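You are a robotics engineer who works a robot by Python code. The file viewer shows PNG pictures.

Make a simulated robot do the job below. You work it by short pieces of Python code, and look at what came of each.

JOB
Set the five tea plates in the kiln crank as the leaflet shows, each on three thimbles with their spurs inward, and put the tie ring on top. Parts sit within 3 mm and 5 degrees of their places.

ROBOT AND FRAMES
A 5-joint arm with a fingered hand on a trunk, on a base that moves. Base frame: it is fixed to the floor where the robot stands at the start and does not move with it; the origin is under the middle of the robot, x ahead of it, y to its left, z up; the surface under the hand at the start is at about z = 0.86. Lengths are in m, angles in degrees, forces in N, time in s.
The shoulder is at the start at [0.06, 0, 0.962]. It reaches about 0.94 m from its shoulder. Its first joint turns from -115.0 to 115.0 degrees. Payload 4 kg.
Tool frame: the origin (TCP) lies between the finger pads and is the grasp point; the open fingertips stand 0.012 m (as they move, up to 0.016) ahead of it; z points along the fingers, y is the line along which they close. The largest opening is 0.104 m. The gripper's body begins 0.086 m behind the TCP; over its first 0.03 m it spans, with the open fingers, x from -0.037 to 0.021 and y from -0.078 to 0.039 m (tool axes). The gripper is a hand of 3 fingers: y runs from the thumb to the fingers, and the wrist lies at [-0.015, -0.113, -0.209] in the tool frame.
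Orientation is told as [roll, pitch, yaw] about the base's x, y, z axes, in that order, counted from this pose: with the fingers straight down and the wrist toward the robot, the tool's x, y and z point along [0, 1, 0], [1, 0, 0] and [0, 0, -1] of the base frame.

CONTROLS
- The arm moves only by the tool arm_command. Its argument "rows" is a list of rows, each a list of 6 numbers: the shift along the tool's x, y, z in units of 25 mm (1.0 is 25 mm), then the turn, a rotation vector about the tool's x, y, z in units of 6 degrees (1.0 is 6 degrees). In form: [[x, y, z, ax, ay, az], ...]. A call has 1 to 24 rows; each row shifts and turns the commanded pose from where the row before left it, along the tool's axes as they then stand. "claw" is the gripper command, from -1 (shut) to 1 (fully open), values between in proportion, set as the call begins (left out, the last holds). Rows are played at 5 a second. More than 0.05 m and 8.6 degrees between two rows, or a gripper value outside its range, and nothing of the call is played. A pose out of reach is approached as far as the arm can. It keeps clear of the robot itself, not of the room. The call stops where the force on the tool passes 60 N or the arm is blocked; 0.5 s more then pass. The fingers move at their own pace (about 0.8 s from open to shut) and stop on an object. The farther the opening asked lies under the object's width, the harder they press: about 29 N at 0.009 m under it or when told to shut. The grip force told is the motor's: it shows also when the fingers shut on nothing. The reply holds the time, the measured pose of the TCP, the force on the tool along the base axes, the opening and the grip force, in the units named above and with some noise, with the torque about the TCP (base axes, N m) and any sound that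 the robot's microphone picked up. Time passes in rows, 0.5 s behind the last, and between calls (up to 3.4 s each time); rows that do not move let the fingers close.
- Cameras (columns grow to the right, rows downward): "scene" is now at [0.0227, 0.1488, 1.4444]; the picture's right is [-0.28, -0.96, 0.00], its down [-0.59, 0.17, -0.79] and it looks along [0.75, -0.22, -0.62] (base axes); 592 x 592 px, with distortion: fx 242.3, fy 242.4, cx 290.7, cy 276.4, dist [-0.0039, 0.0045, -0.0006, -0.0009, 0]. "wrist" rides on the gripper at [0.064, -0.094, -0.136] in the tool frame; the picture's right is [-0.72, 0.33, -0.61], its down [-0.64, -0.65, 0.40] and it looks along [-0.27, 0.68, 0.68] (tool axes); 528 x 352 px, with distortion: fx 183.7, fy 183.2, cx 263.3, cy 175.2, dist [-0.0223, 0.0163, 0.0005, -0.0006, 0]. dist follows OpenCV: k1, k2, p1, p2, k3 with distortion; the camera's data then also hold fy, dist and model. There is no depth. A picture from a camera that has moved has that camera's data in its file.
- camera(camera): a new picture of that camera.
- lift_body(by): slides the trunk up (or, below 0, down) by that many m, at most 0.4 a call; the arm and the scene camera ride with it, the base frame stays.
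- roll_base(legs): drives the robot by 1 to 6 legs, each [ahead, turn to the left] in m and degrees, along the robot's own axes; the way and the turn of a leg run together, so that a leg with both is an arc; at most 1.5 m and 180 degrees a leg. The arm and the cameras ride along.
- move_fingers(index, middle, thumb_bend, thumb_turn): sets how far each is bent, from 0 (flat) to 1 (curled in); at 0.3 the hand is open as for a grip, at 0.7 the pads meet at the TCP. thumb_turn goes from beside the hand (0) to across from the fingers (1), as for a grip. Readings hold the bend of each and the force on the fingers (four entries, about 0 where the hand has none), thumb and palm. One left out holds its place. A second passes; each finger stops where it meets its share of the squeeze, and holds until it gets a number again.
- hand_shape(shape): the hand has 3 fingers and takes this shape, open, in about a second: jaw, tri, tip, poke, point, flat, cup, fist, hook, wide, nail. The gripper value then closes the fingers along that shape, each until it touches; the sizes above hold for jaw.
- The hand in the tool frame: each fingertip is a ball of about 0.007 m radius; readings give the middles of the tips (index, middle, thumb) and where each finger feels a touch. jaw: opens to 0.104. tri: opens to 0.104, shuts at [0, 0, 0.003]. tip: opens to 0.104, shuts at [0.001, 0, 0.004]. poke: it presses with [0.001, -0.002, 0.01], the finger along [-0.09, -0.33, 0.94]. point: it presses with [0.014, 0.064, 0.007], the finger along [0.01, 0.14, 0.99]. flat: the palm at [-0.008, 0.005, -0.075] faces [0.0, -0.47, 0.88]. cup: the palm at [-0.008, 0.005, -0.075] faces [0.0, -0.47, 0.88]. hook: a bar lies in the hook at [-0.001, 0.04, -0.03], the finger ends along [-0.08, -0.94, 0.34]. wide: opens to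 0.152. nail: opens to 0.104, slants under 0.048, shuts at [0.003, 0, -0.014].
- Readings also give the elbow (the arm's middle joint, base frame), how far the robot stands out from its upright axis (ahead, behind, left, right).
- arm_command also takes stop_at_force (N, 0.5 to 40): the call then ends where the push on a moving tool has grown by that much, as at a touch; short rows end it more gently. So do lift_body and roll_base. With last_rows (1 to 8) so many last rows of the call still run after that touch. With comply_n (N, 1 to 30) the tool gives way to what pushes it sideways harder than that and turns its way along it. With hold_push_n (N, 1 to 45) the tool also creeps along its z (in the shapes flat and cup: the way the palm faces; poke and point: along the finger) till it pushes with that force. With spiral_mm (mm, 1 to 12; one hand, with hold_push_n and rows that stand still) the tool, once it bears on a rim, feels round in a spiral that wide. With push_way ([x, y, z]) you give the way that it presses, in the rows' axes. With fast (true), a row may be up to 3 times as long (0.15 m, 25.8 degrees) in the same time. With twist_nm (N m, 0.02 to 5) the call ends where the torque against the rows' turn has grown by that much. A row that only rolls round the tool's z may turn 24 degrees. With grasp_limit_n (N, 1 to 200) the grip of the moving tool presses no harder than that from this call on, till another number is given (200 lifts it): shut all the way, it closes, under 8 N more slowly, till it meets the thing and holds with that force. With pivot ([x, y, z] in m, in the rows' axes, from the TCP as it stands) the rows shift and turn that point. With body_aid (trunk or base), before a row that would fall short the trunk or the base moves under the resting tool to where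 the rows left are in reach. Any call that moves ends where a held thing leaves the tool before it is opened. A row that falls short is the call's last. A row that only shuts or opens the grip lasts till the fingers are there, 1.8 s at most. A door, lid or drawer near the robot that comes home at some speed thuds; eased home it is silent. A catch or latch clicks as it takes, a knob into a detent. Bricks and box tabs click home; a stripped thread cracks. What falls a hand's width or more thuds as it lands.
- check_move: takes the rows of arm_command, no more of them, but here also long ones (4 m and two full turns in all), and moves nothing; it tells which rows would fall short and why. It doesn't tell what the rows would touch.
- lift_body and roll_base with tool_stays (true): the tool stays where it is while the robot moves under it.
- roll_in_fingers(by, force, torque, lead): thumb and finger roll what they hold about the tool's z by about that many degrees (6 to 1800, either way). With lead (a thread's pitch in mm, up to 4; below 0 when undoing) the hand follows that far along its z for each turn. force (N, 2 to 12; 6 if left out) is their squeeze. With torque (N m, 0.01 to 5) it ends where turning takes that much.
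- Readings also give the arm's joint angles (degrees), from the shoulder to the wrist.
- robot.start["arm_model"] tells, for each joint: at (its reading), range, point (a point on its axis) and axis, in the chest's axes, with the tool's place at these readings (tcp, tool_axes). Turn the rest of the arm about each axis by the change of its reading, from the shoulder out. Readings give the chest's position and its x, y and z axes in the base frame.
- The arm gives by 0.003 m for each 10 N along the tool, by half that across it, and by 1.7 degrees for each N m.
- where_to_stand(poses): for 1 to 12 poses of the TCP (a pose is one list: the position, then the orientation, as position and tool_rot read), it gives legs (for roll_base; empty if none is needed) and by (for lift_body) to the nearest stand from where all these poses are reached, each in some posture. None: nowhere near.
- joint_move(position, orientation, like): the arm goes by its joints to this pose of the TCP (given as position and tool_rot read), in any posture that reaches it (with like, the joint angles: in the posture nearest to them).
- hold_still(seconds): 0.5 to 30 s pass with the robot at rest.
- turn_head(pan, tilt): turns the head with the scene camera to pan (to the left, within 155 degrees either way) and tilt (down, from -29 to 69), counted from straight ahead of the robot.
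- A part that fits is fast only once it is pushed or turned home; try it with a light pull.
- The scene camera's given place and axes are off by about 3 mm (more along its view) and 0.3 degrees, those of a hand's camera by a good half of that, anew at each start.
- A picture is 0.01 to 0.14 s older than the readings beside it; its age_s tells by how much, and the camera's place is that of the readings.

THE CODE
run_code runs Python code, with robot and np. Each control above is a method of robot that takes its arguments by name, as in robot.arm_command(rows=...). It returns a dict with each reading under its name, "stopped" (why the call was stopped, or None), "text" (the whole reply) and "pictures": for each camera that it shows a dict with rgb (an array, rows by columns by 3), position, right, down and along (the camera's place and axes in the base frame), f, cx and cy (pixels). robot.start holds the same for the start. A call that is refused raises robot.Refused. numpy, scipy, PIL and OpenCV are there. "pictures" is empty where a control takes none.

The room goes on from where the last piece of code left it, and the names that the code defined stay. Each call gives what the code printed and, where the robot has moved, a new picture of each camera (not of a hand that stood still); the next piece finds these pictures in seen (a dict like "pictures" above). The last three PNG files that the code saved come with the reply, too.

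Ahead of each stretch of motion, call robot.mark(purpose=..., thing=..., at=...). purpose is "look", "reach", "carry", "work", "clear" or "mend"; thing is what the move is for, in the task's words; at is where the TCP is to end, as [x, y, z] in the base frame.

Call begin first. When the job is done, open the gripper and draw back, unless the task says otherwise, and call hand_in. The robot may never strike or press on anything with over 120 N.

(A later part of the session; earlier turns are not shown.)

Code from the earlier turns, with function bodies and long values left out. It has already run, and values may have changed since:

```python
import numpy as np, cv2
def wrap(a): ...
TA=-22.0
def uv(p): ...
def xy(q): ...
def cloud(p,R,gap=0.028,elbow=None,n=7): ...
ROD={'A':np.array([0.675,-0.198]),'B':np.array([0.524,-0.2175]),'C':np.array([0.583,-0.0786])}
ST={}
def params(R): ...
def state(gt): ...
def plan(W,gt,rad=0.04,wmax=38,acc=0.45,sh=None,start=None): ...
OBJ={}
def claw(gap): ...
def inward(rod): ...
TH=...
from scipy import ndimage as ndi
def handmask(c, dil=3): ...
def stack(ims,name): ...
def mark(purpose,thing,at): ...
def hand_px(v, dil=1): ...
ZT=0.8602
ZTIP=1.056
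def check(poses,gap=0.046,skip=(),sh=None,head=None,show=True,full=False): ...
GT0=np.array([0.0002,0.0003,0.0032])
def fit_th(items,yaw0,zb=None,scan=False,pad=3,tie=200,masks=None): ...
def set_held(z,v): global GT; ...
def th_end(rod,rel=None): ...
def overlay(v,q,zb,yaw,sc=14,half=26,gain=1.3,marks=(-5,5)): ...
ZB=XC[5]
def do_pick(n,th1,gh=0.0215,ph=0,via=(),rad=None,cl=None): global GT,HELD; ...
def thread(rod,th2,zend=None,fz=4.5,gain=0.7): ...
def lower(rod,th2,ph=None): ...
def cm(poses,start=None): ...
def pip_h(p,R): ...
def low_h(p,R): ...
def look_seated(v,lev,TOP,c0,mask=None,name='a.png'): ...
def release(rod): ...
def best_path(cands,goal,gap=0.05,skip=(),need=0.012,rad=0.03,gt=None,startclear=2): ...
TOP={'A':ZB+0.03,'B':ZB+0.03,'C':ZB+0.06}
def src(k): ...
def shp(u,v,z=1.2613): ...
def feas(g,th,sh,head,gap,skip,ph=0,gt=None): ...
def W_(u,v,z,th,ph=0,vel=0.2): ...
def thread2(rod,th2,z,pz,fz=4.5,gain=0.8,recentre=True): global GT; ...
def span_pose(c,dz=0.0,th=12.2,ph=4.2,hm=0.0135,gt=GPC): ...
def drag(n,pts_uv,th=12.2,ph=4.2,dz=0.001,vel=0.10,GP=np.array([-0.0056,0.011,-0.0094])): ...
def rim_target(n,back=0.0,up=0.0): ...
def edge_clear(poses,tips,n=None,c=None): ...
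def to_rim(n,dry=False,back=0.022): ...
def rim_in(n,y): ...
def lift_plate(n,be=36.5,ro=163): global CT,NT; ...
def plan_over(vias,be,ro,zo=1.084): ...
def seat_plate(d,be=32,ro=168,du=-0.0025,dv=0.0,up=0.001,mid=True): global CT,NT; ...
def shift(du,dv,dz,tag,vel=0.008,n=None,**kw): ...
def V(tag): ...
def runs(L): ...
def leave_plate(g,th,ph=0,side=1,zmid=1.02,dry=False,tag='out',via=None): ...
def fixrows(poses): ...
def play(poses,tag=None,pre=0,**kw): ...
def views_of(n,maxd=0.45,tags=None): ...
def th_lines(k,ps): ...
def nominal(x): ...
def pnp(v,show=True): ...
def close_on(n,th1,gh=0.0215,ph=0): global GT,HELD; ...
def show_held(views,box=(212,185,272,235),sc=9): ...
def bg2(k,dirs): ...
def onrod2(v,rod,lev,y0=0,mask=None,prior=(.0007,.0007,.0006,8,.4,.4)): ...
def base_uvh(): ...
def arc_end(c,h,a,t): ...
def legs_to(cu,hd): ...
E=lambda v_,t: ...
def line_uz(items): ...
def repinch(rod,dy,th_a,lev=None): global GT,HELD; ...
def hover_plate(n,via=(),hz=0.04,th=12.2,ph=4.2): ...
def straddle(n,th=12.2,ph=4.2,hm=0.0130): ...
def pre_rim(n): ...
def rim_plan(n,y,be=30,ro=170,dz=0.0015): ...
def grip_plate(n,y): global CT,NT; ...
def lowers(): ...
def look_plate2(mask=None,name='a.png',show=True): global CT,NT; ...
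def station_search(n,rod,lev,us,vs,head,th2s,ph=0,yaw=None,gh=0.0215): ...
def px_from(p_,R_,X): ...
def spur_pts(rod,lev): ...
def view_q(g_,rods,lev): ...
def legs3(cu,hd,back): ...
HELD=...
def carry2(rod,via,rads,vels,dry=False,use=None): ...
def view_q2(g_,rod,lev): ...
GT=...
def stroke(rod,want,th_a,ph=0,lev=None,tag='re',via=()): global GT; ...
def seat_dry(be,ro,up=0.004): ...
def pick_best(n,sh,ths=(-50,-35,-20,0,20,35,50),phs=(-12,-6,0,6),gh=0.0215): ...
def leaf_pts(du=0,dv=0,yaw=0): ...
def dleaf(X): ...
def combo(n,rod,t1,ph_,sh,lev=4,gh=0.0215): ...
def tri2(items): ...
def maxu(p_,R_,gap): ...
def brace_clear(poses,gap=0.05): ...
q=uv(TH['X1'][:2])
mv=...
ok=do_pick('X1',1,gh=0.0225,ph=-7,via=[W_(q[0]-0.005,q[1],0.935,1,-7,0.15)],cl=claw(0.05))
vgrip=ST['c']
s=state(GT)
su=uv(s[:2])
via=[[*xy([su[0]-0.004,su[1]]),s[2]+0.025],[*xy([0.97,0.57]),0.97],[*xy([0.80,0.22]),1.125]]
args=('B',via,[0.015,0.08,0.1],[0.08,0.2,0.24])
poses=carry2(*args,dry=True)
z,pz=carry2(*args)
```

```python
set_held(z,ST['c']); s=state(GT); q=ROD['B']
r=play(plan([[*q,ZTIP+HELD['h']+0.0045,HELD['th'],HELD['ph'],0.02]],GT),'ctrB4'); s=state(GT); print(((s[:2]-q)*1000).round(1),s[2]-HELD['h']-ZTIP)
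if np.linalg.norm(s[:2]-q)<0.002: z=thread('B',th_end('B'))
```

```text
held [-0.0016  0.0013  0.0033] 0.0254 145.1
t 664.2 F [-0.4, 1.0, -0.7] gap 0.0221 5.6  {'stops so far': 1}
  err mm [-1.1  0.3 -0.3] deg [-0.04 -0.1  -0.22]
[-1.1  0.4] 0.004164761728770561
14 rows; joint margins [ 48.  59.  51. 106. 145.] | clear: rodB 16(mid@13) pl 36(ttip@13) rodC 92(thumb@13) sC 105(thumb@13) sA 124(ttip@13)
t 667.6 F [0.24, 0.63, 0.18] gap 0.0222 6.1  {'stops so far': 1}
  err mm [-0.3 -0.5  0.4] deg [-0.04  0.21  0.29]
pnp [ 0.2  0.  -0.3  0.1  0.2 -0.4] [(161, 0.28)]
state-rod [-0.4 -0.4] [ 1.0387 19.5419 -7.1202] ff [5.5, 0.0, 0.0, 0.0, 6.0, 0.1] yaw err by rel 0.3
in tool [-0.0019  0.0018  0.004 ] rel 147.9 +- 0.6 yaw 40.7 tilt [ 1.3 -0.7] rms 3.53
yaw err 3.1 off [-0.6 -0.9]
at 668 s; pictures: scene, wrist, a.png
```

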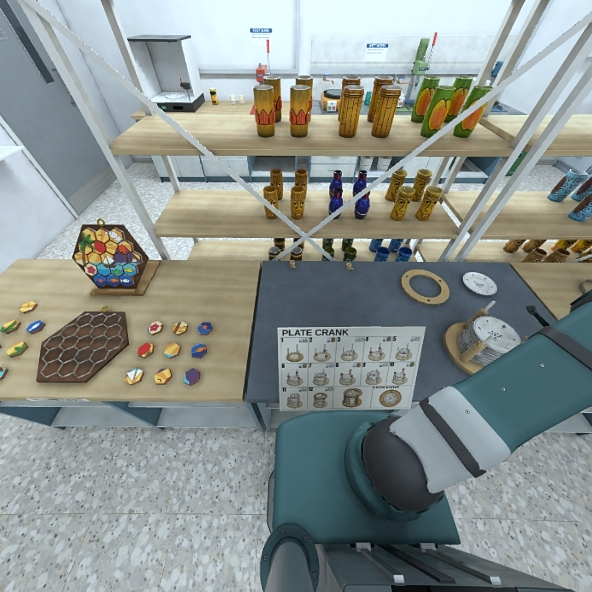

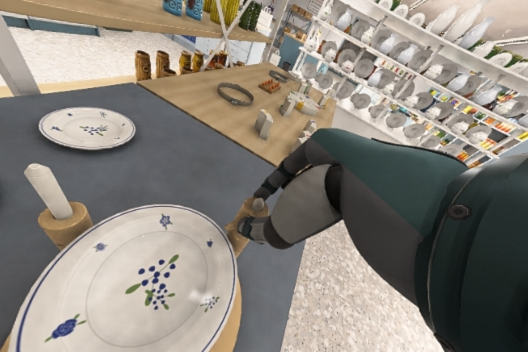

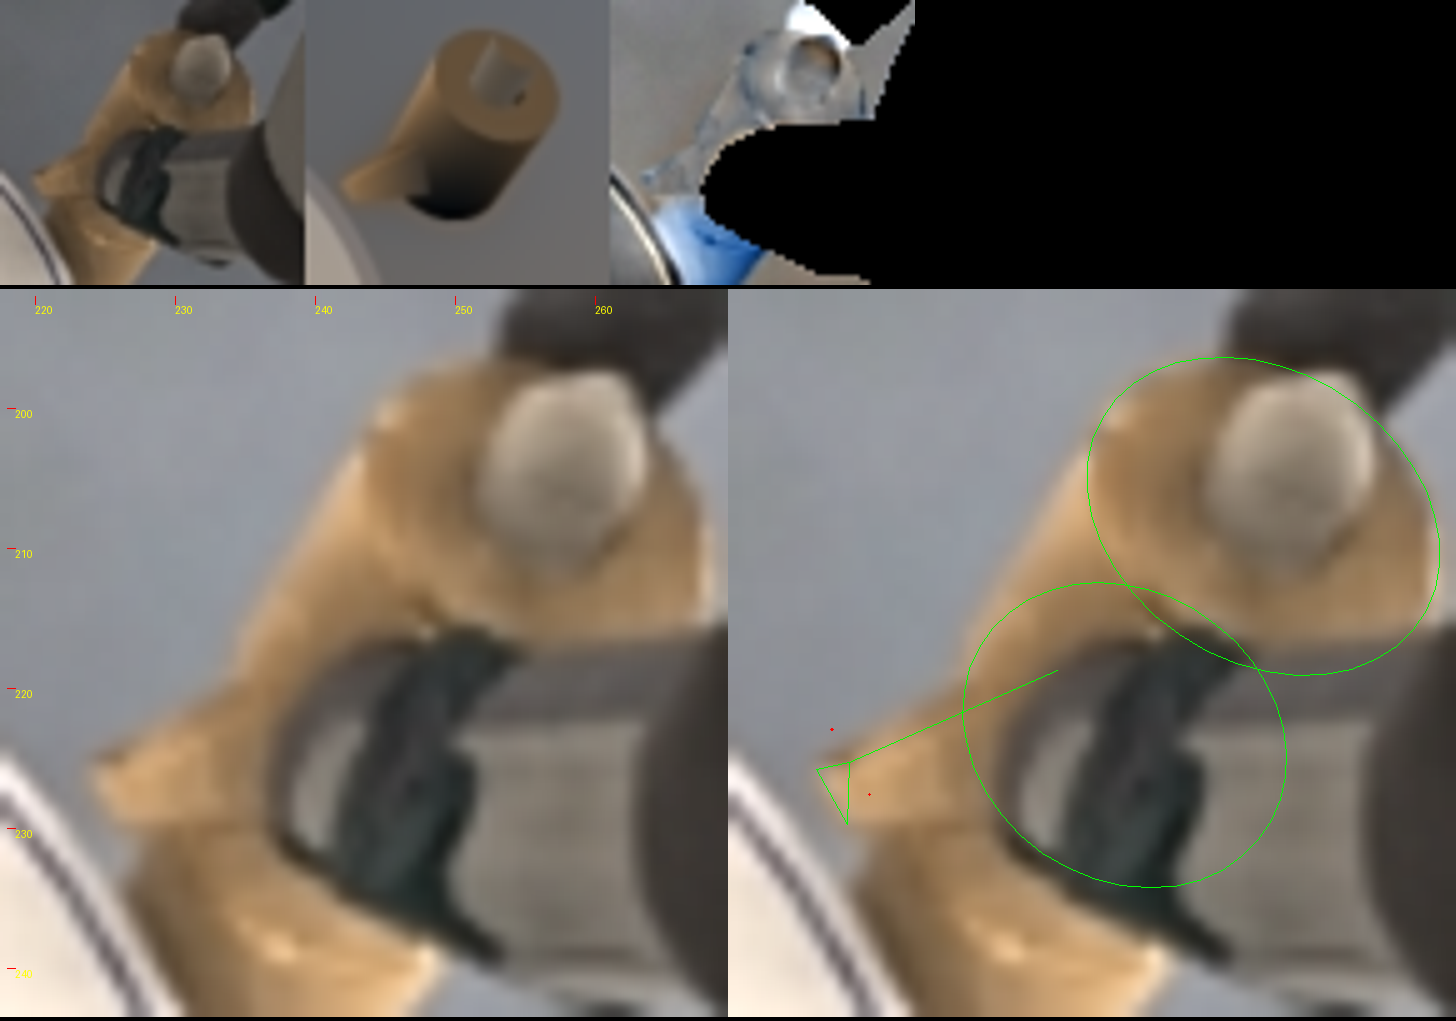

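```python
z=lower('B',20.5)
```

```text
t 669.6 F [-0.6, 0.9, 1.2] gap 0.0227 6.4 STOP stopped in row 7: the force on the tool changed by as much as was aske {'stops so far': 1}
  err mm [0.4 0.  3.5] deg [-0.1  -0.08 -0.01]
pnp [ 0.2 -0.1  0.1 -0.   0.1  0.6] [(160, 0.25)]
seat: state-rod [ 0.5 -0. ] z-zs mm -1.4 [20.6029 -7.0967] yaw err by rel -0.7
B off mm [ 0.1 -0.2] zb 1.0015 yaw err 1.0 +- 0.5 tilt [ 0.3 -0.3] rms 3.34
at 670 s; pictures: scene, wrist, a.png
```

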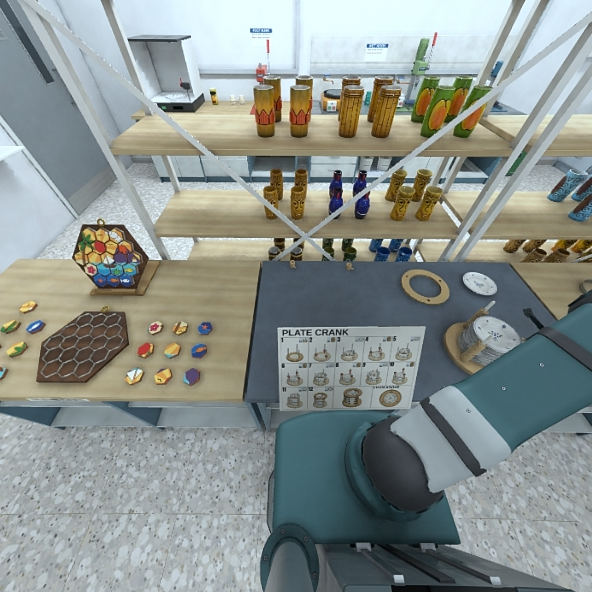

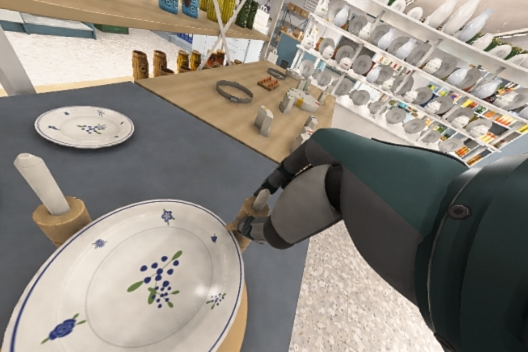

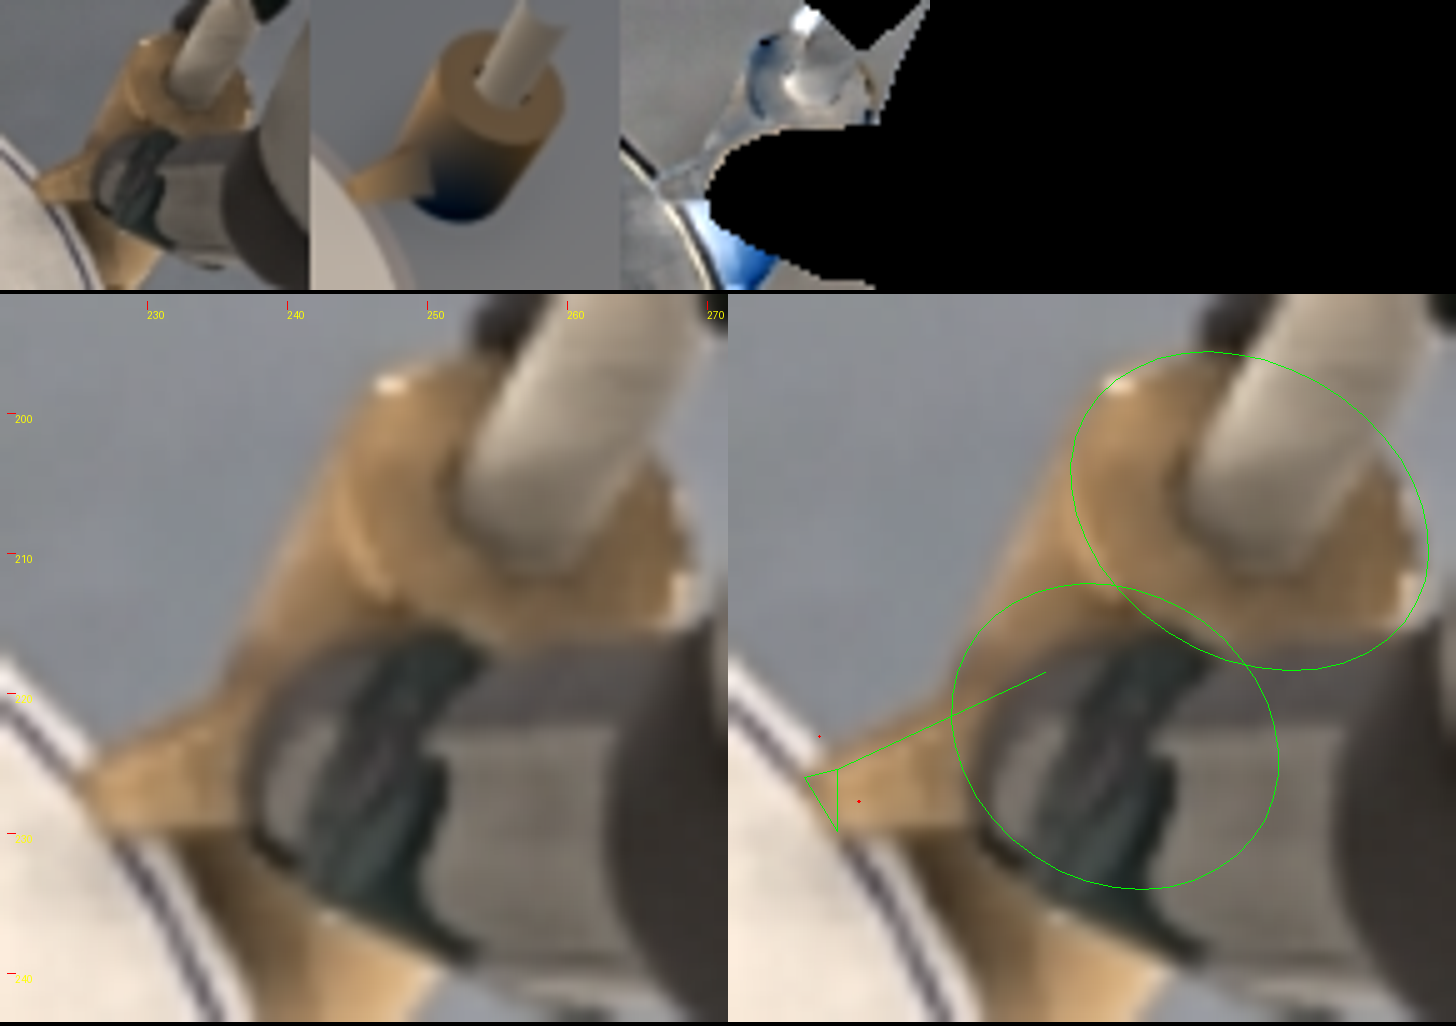

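```python
release('B'); TOP['B']=ZB+0.15
v=ST['c']; v['use']=['ring','P5']; v['mask']=handmask(v,4); pnp(v); zf,pt=onrod2(v,'B',4)
q=uv(TH['X2'][:2]); qu=uv(ROD['B'])
for t1,ph_ in ((38,-4),(42,0),(42,-3),(46,0)):
    combo('X2','A',t1,ph_,ST['sh'],gh=0.0225)
    W=[W_(qu[0],qu[1],1.085,22,-5,0.12),W_(0.72,0.20,1.125,30,-3,0.24),W_(0.97,0.66,1.03,t1,ph_,0.24),W_(q[0]-0.006,q[1]-0.001,0.93,t1,ph_,0.15),W_(q[0],q[1],ZT+0.0225,t1,ph_,0.06)]
    mv=plan(W,GT0,rad=[0.03,0.1,0.08,0.02,0]); check(mv,0.05,skip=['X2','sB']); print(brace_clear(mv))
```

```text
gap 0.0505 [0.0, 0.1, 0.1, 0.1, 0.0, 0.1]
pnp [ 0.1 -0.2 -0.3  0.3 -0.1  0.2] [(190, 0.28)]
relB4 B off [0.6 0.5] dz 0.3 yaw err -0.0 +- 0.3 [ 0.  -0.2] 2.6
X2 A t1 38 ph -4 pick 12 table:ttip rel -120 | t2 8.0 err -0.4 4 rodA:mid | top 22 rodA:thumb
29 rows; joint margins [ 48.  46.  31.  95. 123.] | clear: table 12(ttip@28) rodB 13(mid@0) shelf 22(finger@24) leaf 23(fore@28) pl 30(ttip@0)
(0.0099, 'finger', 28)
X2 A t1 42 ph 0 pick 15 table:ttip rel -116 | t2 10.0 err 0.4 5 rodA:mid | top 21 rodA:thumb
29 rows; joint margins [ 48.  46.  31.  95. 116.] | clear: rodB 13(mid@0) table 15(ttip@28) leaf 23(fore@28) shelf 28(finger@24) pl 30(ttip@0)
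(0.012, 'finger', 28)
X2 A t1 42 ph -3 pick 13 table:ttip rel -117 | t2 10.0 err -0.2 4 rodA:mid | top 22 rodA:thumb
29 rows; joint margins [ 48.  46.  30.  93. 118.] | clear: rodB 13(mid@0) table 13(ttip@28) leaf 23(fore@28) shelf 25(finger@24) pl 30(ttip@0)
(0.0123, 'finger', 28)
X2 A t1 46 ph 0 pick 14 table:ttip rel -114 | t2 12.0 err -0.1 5 rodA:mid | top 22 rodA:thumb
29 rows; joint margins [ 48.  46.  30.  92. 112.] | clear: rodB 13(mid@0) table 14(ttip@28) leaf 23(fore@28) pl 30(ttip@0) shelf 31(finger@24)
(0.0147, 'finger', 28)
at 672 s; pictures: scene, wrist
```

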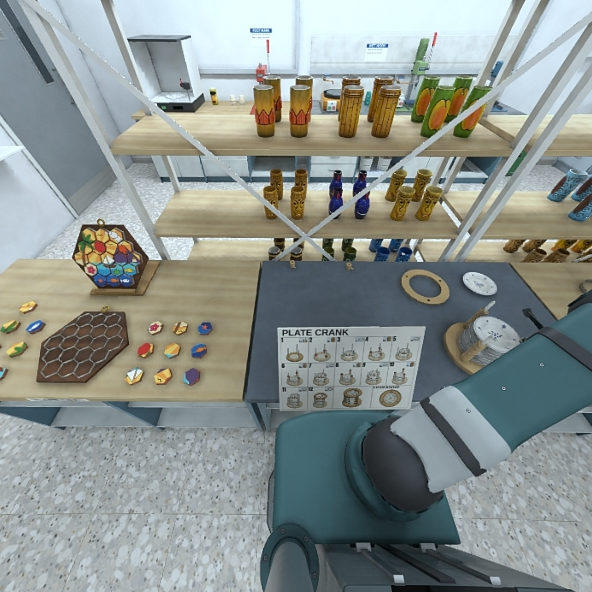

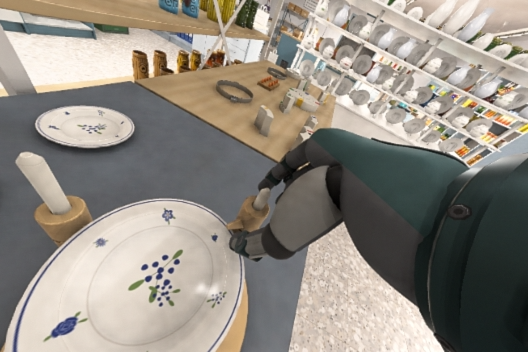

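```python
t1=45
W=[W_(qu[0],qu[1],1.085,22,-5,0.12),W_(0.72,0.20,1.125,30,-3,0.24),W_(0.97,0.66,1.03,t1,0,0.24),W_(q[0]-0.010,q[1]-0.002,0.932,t1,0,0.15)]
mv=plan(W,GT0,rad=[0.03,0.1,0.08,0]); c_=check(mv,0.05,skip=['sB']); print(brace_clear(mv)); assert c_[0]>0.01
mark('reach','thimble',np.r_[TH['X2'][:2],ZT+0.0225]); play(mv,'hovX2')
z,sd,rms,pats=fit_th([(ST['c'],TH['X2'][:2])],TH['X2'][2]); print(uv(z[1:3]),wrap(z[0]-TA),sd[0],rms); stack([pats[0].show()],'a.png')
```

```text
25 rows; joint margins [ 48.  46.  30.  93. 113.] | clear: rodB 13(mid@0) shelf 28(finger@24) pl 31(ttip@0) X2 34(ftip@24) rodA 57(ftip@5)
(0.024, 'finger', 24)
t 674.9 F [-0.7, 0.4, 0.5] gap 0.0506 0.0  {'stops so far': 1}
t 677.7 F [-0.1, 0.1, 0.3] gap 0.0506 0.0  {'stops so far': 1}
  err mm [-2.1  3.5  4. ] deg [ 0.09 -0.12  0.07]
[1.0543 0.7576] 71.55496549516283 4.486540278298254 0.9491244360213549
at 678 s; pictures: scene, wrist, a.png
```

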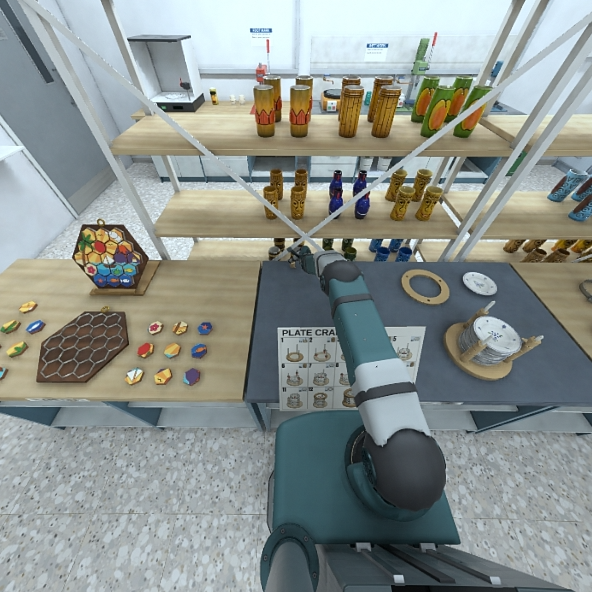

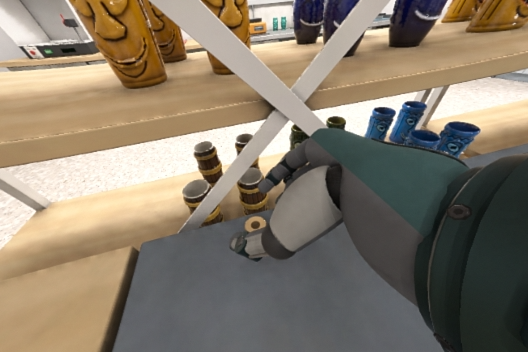

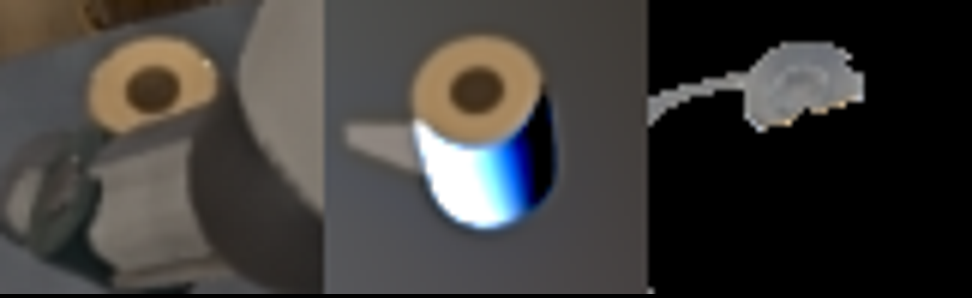

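```python
for n in ('X2','M4'):
    for tg_ in ('atX1','gripX1'):
        z,sd,rms,pats=fit_th([(V(tg_),TH[n][:2])],TH[n][2]); print(n,uv(z[1:3]).round(4),round(float(wrap(z[0]-TA)),1),sd[0].round(1),round(rms,1))
    TH[n][2]=0.5*(TH[n][2]+float(wrap(z[0])))
Y2=TH['X2'][2]
ok=do_pick('X2',t1,gh=0.0222,ph=0); vgrip=ST['c']; print(ok,HELD,wrap(Y2-params(ST['R'])[0]))
```

```text
X2 [1.0549 0.7573] -147.3 0.1 2.1
X2 [1.0551 0.7573] -147.3 0.1 2.2
M4 [1.0409 0.4802] -125.9 0.2 2.8
M4 [1.0411 0.4799] -125.9 0.2 2.8
5 rows; joint margins [103.  65.  39. 105. 113.] | clear: table 14(ttip@4) leaf 23(fore@4) shelf 33(finger@0) M4 164(palm@4) ring 410(wrist@4)
t 679.2 F [-0.1, 0.7, 0.4] gap 0.0506 0.1  {'stops so far': 1}
  err mm [ 0.3 -0.5 -1. ] deg [ 0.02  0.03 -0.08]
 before [   1.2613    0.307  -171.2158] 1.0 off along/across mm [-0.3 -0. ] h 0.0212 rms 3.3
t 681.1 stop None p [1.2593, 0.306, 0.8836] [45.0, 0.0, -56.2] F [0.1, -0.3, -0.7] [-0.02, 0.0, 0.02] gap 0.0227 5.9
  tips [[-0.0003, 0.0161, 0.0046], [-0.0093, -0.003, -0.0515], [0.0007, -0.0199, 0.0031]] ff [5.6, 0.0, 0.0, 0.1, 5.6, 0.1]
 after [   1.2603    0.3082 -170.4542] 6.0 3.3 {'n': 'X2', 'gt': array([-0.    , -0.0016,  0.003 ]), 'h': 0.021478912222715807, 'rel': -114.22458583074626, 'th': 45.0126774567648, 'ph': 0, 'rel0': -114.98617870663534}
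True {'n': 'X2', 'gt': array([-0.    , -0.0016,  0.003 ]), 'h': 0.021478912222715807, 'rel': -114.22458583074626, 'th': 45.0126774567648, 'ph': 0, 'rel0': -114.98617870663534} -113.55348503725796
at 681 s; pictures: scene, wrist, b.png
```

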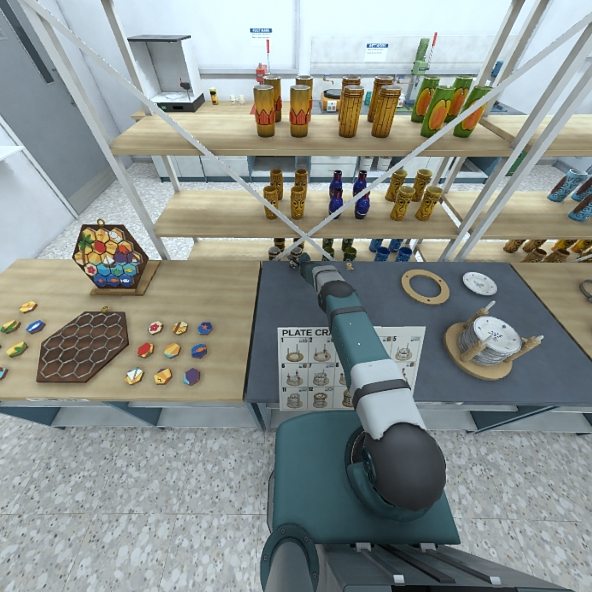

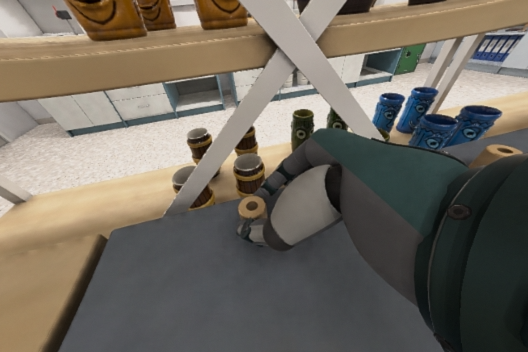

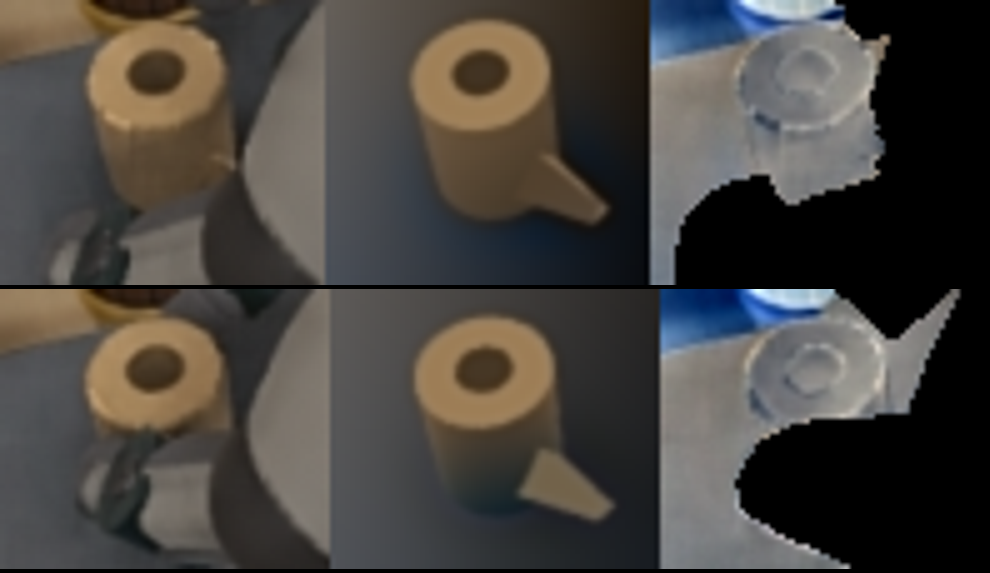

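```python
REL=HELD['rel']=-113.4; s=state(GT); su=uv(s[:2])
via=[[*xy([su[0]-0.006,su[1]-0.001]),s[2]+0.028],[*xy([0.98,0.68]),0.98],[*xy([0.84,0.28]),1.12]]
args=('A',via,[0.015,0.08,0.1],[0.08,0.2,0.24])
poses=carry2(*args,dry=True); print(brace_clear(poses,0.026))
z,pz=carry2(*args); show_held([vgrip,ST['c']])
```

```text
22 rows; joint margins [ 59.  54.  40.  90. 113.] | clear: table 22(ftip@0) rodA 24(ttip@21) leaf 33(fore@0) shelf 44(finger@1) sA 76(ttip@21)
held (0.0304, 'rodA', 19)
(0.0208, 'finger', 0)
22 rows; joint margins [ 59.  54.  40.  90. 113.] | clear: table 22(ftip@0) rodA 24(ttip@21) leaf 33(fore@0) shelf 44(finger@1) sA 76(ttip@21)
held (0.0304, 'rodA', 19)
t 686.0 F [-0.3, 0.3, -0.3] gap 0.0224 5.8  {'stops so far': 1}
  err mm [ 1.8 -1.7  0.8] deg [-0.09  0.03  0.14]
pnp [-0.7 -0.1 -0.1  1.6  0.6 -2.1] [(184, 0.23)]
in tool [-0.0002 -0.0013  0.0029] rel -120.0 +- 5.5 yaw -237.7 tilt [ 2.6 -0.2] rms 2.74
bottom-rod mm [ 0.8 -1. ] state-rod [ 1.1 -1.8] 1.0861203287041752
at 686 s; pictures: scene, wrist, a.png, b.png
```

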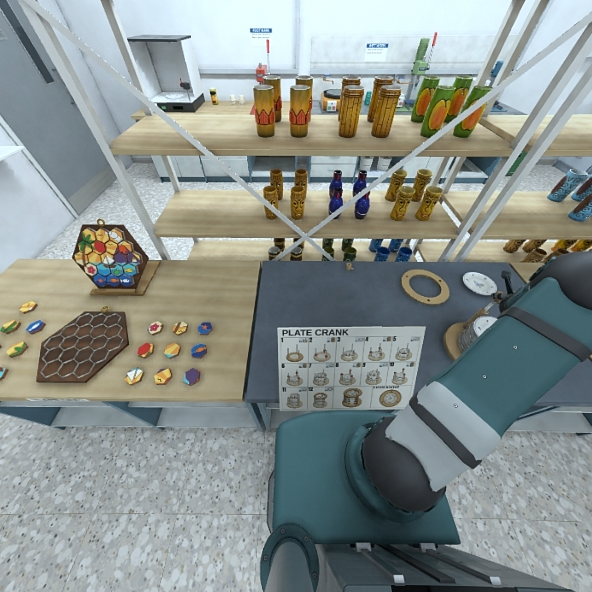

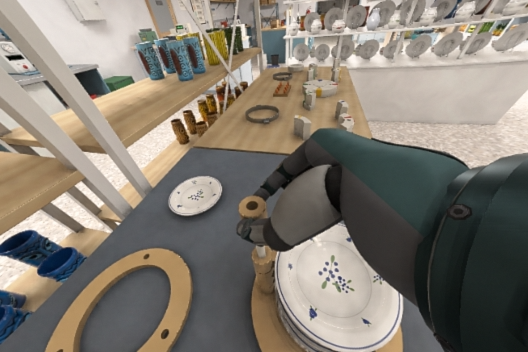

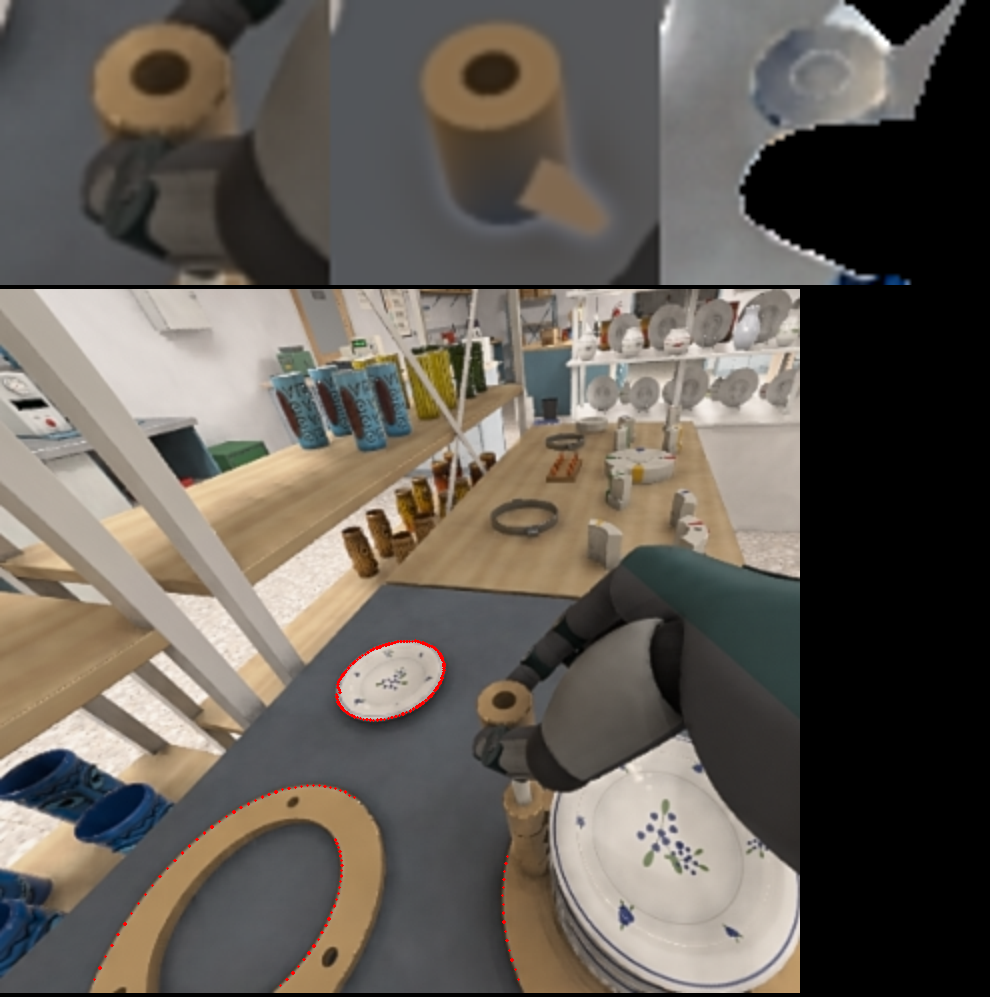

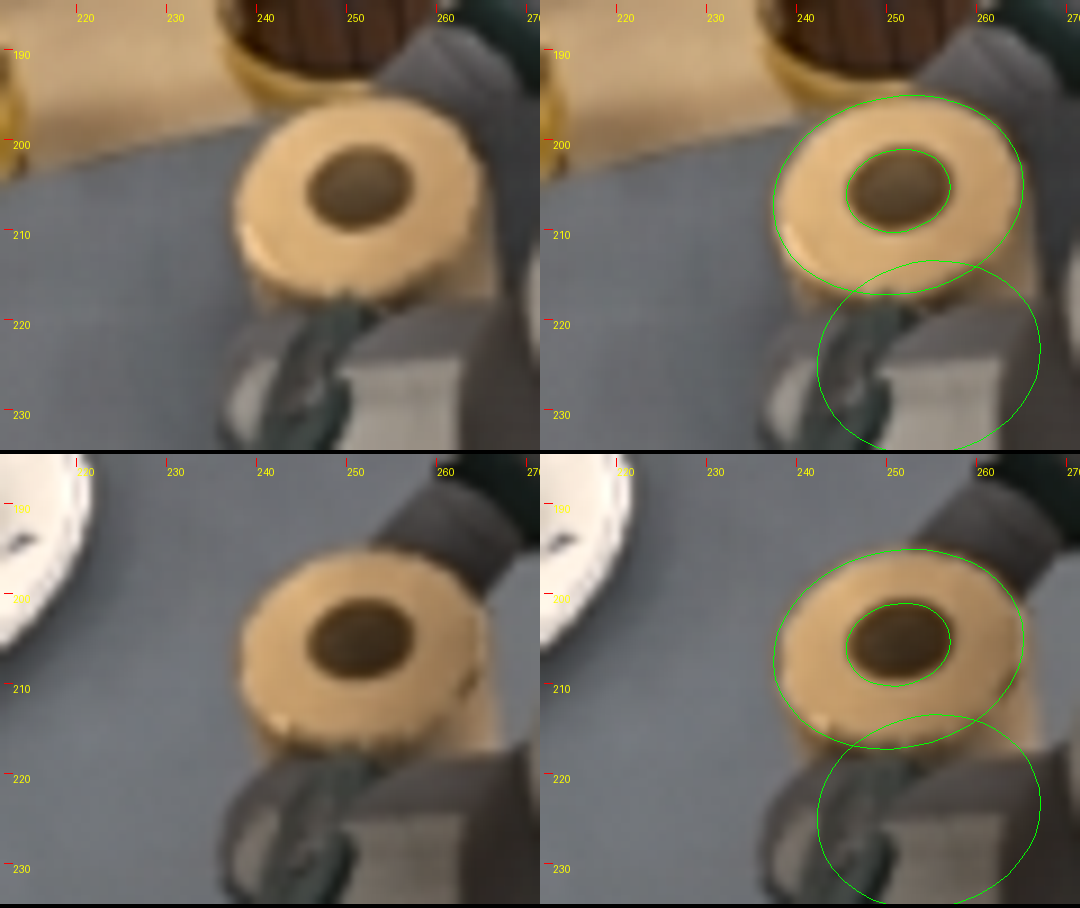

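```python
set_held(z,ST['c']); HELD['rel']=REL-1.0; t2=th_end('A'); print(t2)
z=thread('A',t2,gain=0.85)
print(feas([*ROD['A'],ZB+0.12+HELD['h']-0.001],t2,ST['sh'],ST['head'],0.026,['sA'],gt=GT))
```

```text
held [-0.0002 -0.0013  0.0028] 0.0216 -120.0
11.343084948186108
19 rows; joint margins [ 59.  61.  46.  92. 113.] | clear: rodA 12(mid@18) pl 36(ttip@18) rodC 49(flange@8) rodB 56(palm@8) sB 62(palm@8)
t 690.5 F [-0.56, 1.61, 0.08] gap 0.0226 6.3  {'stops so far': 1}
  err mm [ 0.5 -1.1  0.4] deg [0.18 0.11 0.16]
pnp [-0.1  0.9  0.2  1.   0.1 -1.9] [(187, 0.31)]
state-rod [ 0.5 -0.5] [ 1.0354 11.2407  0.2375] ff [5.1, 0.1, 0.0, 0.0, 5.8, 0.0] yaw err by rel 0.1
in tool [-0.0006 -0.002   0.0025] rel -109.5 +- 7.1 yaw -197.4 tilt [2.6 0. ] rms 3.33
yaw err 4.9 off [0.  0.2]
(np.float64(0.003904535762607889), 'rodA:mid', np.float64(-65.89720285259804))
at 690 s; pictures: scene, wrist, a.png
```

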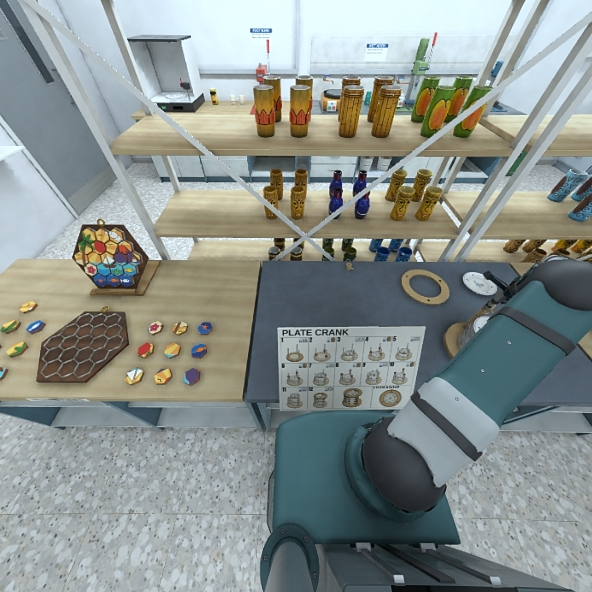

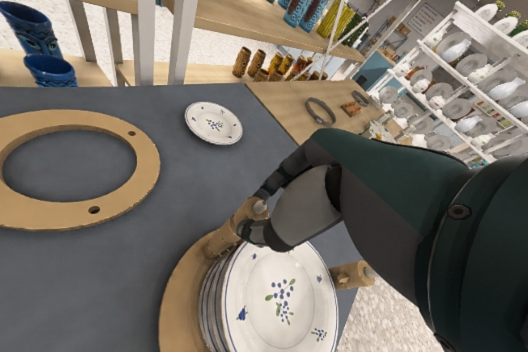

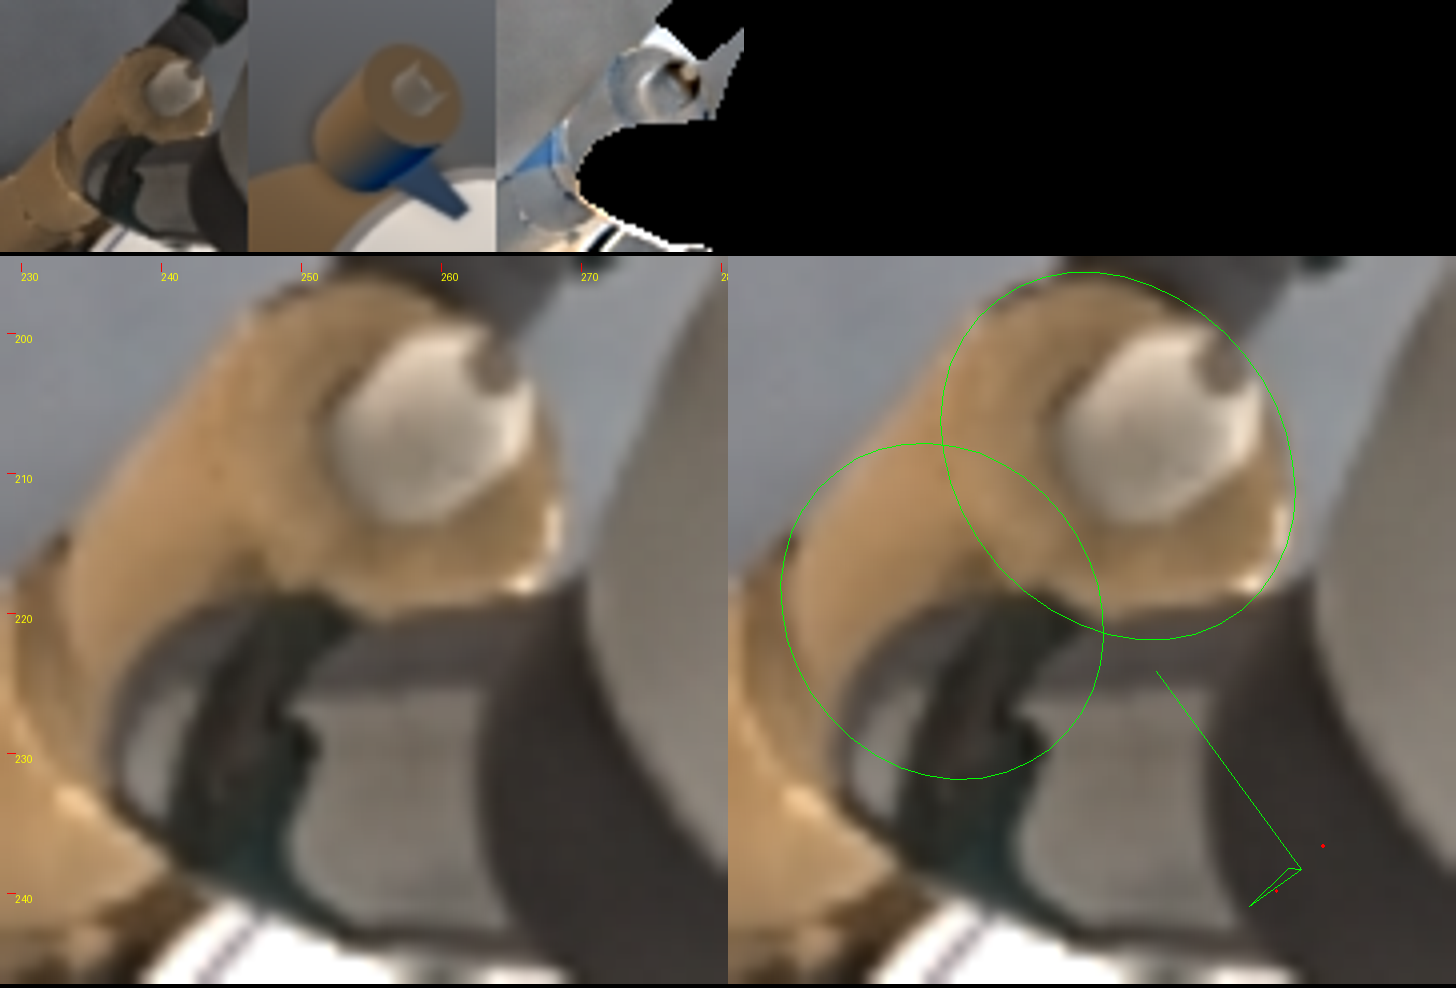

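```python
z=lower('A',t2); print(ST['r']['finger forces'],ST['r'].get('touch'))
if abs(state(GT)[2]-(ZB+0.12+HELD['h']))<0.003:
    release('A'); TOP['A']=ZB+0.15
    hm=hand_px(ST['c']); dist=ndi.distance_transform_edt(~hm); qa=uv(ROD['A'])
    for du,dv,zz_,t in ((-0.035,0,1.04,18),(-0.035,0.008,1.04,18),(-0.04,0.008,1.045,14),(-0.045,0.01,1.05,14),(-0.045,0.015,1.06,10),(-0.03,0.01,1.075,5)):
        g_=[qa[0]+du,qa[1]+dv,zz_,t,0]; o=view_q2(g_,'A',4); print(du,dv,zz_,t,o[:7],round(o[7][0]*1000),o[7][1])
```

```text
t 692.4 F [-1.2, 1.1, 1.9] gap 0.0189 6.1 STOP stopped in row 7: the force on the tool changed by as much as was aske {'stops so far': 1}
  err mm [ 0.5 -0.7  6.6] deg [0.14 0.16 0.15]
pnp [-0.4  0.7 -0.2  1.1  0.2 -2.3] [(178, 0.29)]
seat: state-rod [0.1 0. ] z-zs mm 1.4 [11.1831  0.2059] yaw err by rel 0.0
A off mm [0.7 0.2] zb 1.003 yaw err 0.6 +- 5.9 tilt [ 0.6 -0.6] rms 3.33
[5.1, 0.0, 0.1, 0.0, 5.8, 0.1] [[0.0001, 0.0125, 0.0044], None, [0.0008, -0.0135, 0.0024]]
gap 0.0505 [0.0, 0.0, 0.0, 0.0, 0.2, 0.1]
-0.035 0 1.04 18 ([[227.0, 191.0], [244.0, 216.0]], [27, 15], 'az', -67, 'dep', 56, np.float64(0.191)) 21 sA:ftip
-0.035 0.008 1.04 18 ([[232.0, 187.0], [249.0, 211.0]], [22, 16], 'az', -68, 'dep', 55, np.float64(0.195)) 15 sA:ftip
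-0.04 0.008 1.045 14 ([[229.0, 183.0], [243.0, 209.0]], [24, 18], 'az', -68, 'dep', 54, np.float64(0.2)) 19 sA:ftip
-0.045 0.01 1.05 14 ([[226.0, 182.0], [240.0, 206.0]], [27, 19], 'az', -66, 'dep', 54, np.float64(0.206)) 24 sA:ftip
-0.045 0.015 1.06 10 ([[230.0, 181.0], [240.0, 206.0]], [24, 20], 'az', -68, 'dep', 54, np.float64(0.217)) 23 rodA:ftip
-0.03 0.01 1.075 5 ([[231.0, 196.0], [237.0, 221.0]], [24, 11], 'az', -73, 'dep', 56, np.float64(0.224)) 18 rodA:ftip
at 694 s; pictures: scene, wrist, a.png
```

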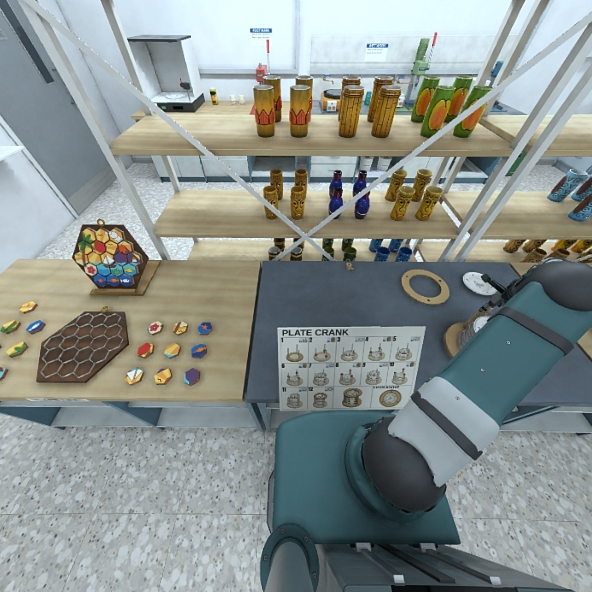

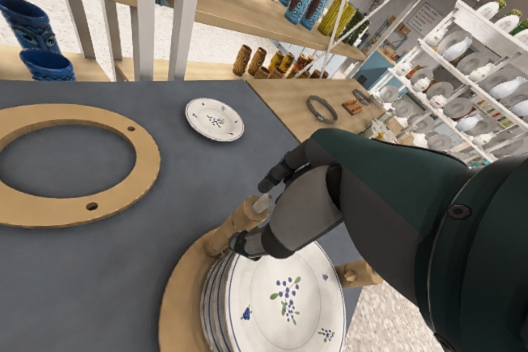

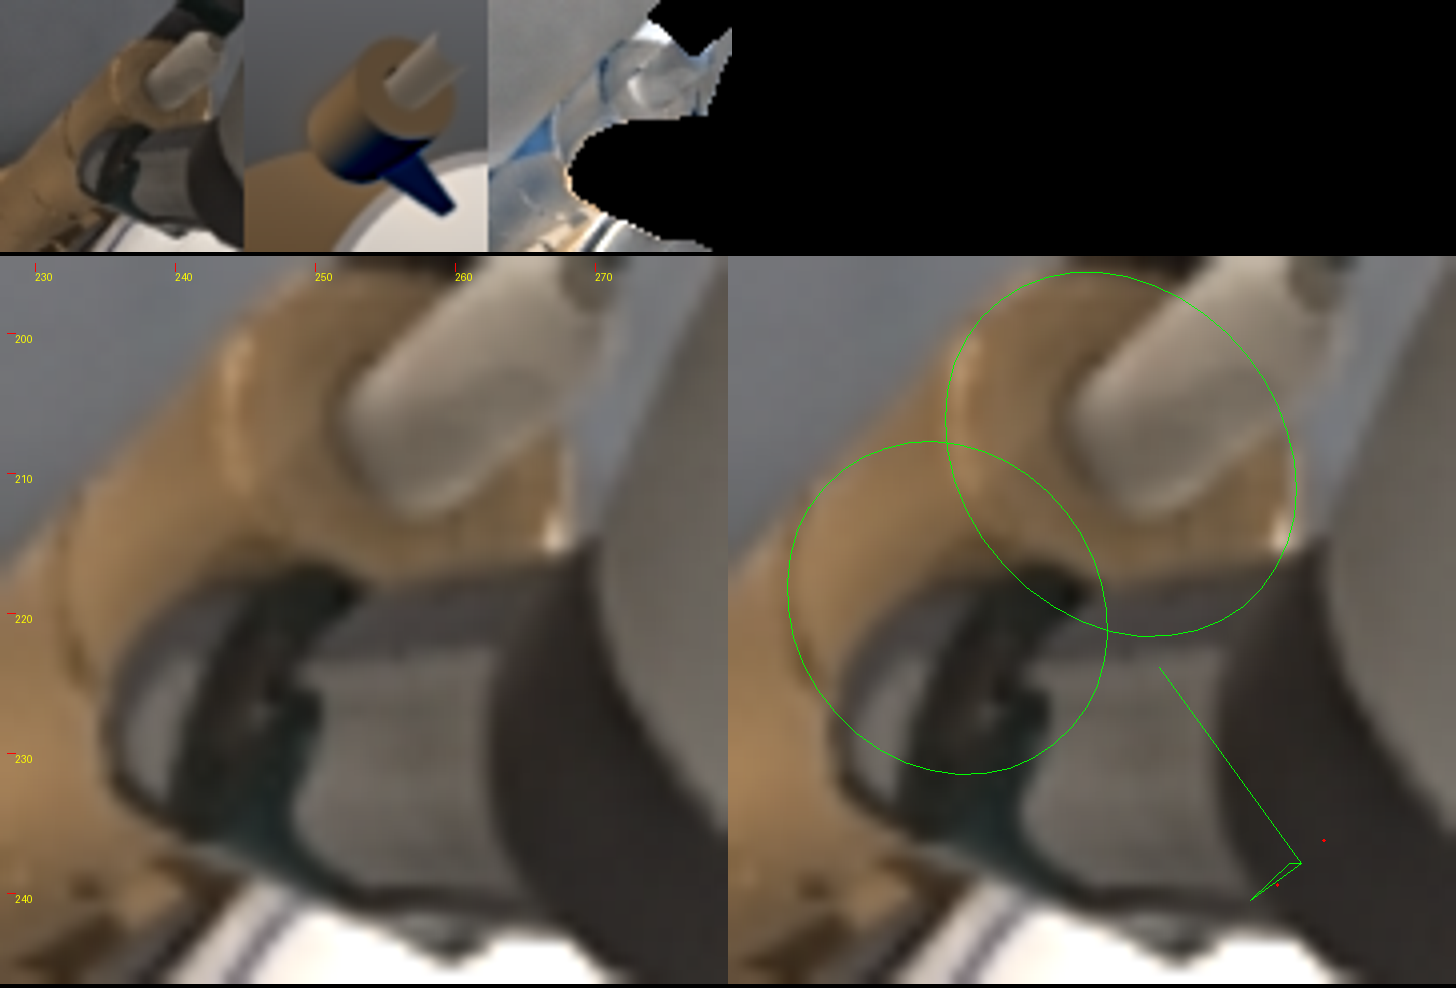

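```python
mv=plan([W_(qa[0]-0.006,qa[1],1.040,15,0,0.06),W_(qa[0]-0.040,qa[1]+0.006,1.052,18,0,0.08)],GT0,rad=0.012,wmax=25); c_=check(mv,0.05); assert c_[0]>0.004
mark('clear','thimble',mv[-1][0]); r=play(mv,'exA4'); print(r['stopped'])
v=ST['c']; v['use']=['ring','P5']; v['mask']=handmask(v,4); pnp(v)
zf,pt=onrod2(v,'A',4,y0=0); zf,pt=onrod2(v,'A',4,y0=0,prior=(.0003,.0003,.0003,8,.2,.2)); stack([pt.show(),overlay(v,zf[:2],zf[2],inward('A'))],'a.png')
```

```text
5 rows; joint margins [ 58.  61.  52. 107. 144.] | clear: rodA 9(mid@0) sA 9(ftip@1) pl 30(ttip@0) rodC 66(thumb@4) rodB 73(palm@4)
t 695.4 F [0.1, 0.9, 0.7] gap 0.0505 0.1  {'stops so far': 1}
  err mm [ 0.3 -0.2 -1. ] deg [-0.52 -0.37 -0.19]
None
pnp [-0.2  0.3  0.   0.9  0.6 -1.7] [(217, 0.29)]
exA4 A off [0.1 1.1] dz 0.3 yaw err -5.5 +- 0.4 [ 0.5 -0.2] 4.0
exA4 A off [0.1 0.3] dz -0.4 yaw err -6.2 +- 0.4 [ 0.1 -0.1] 4.0
at 695 s; pictures: scene, wrist, a.png
```

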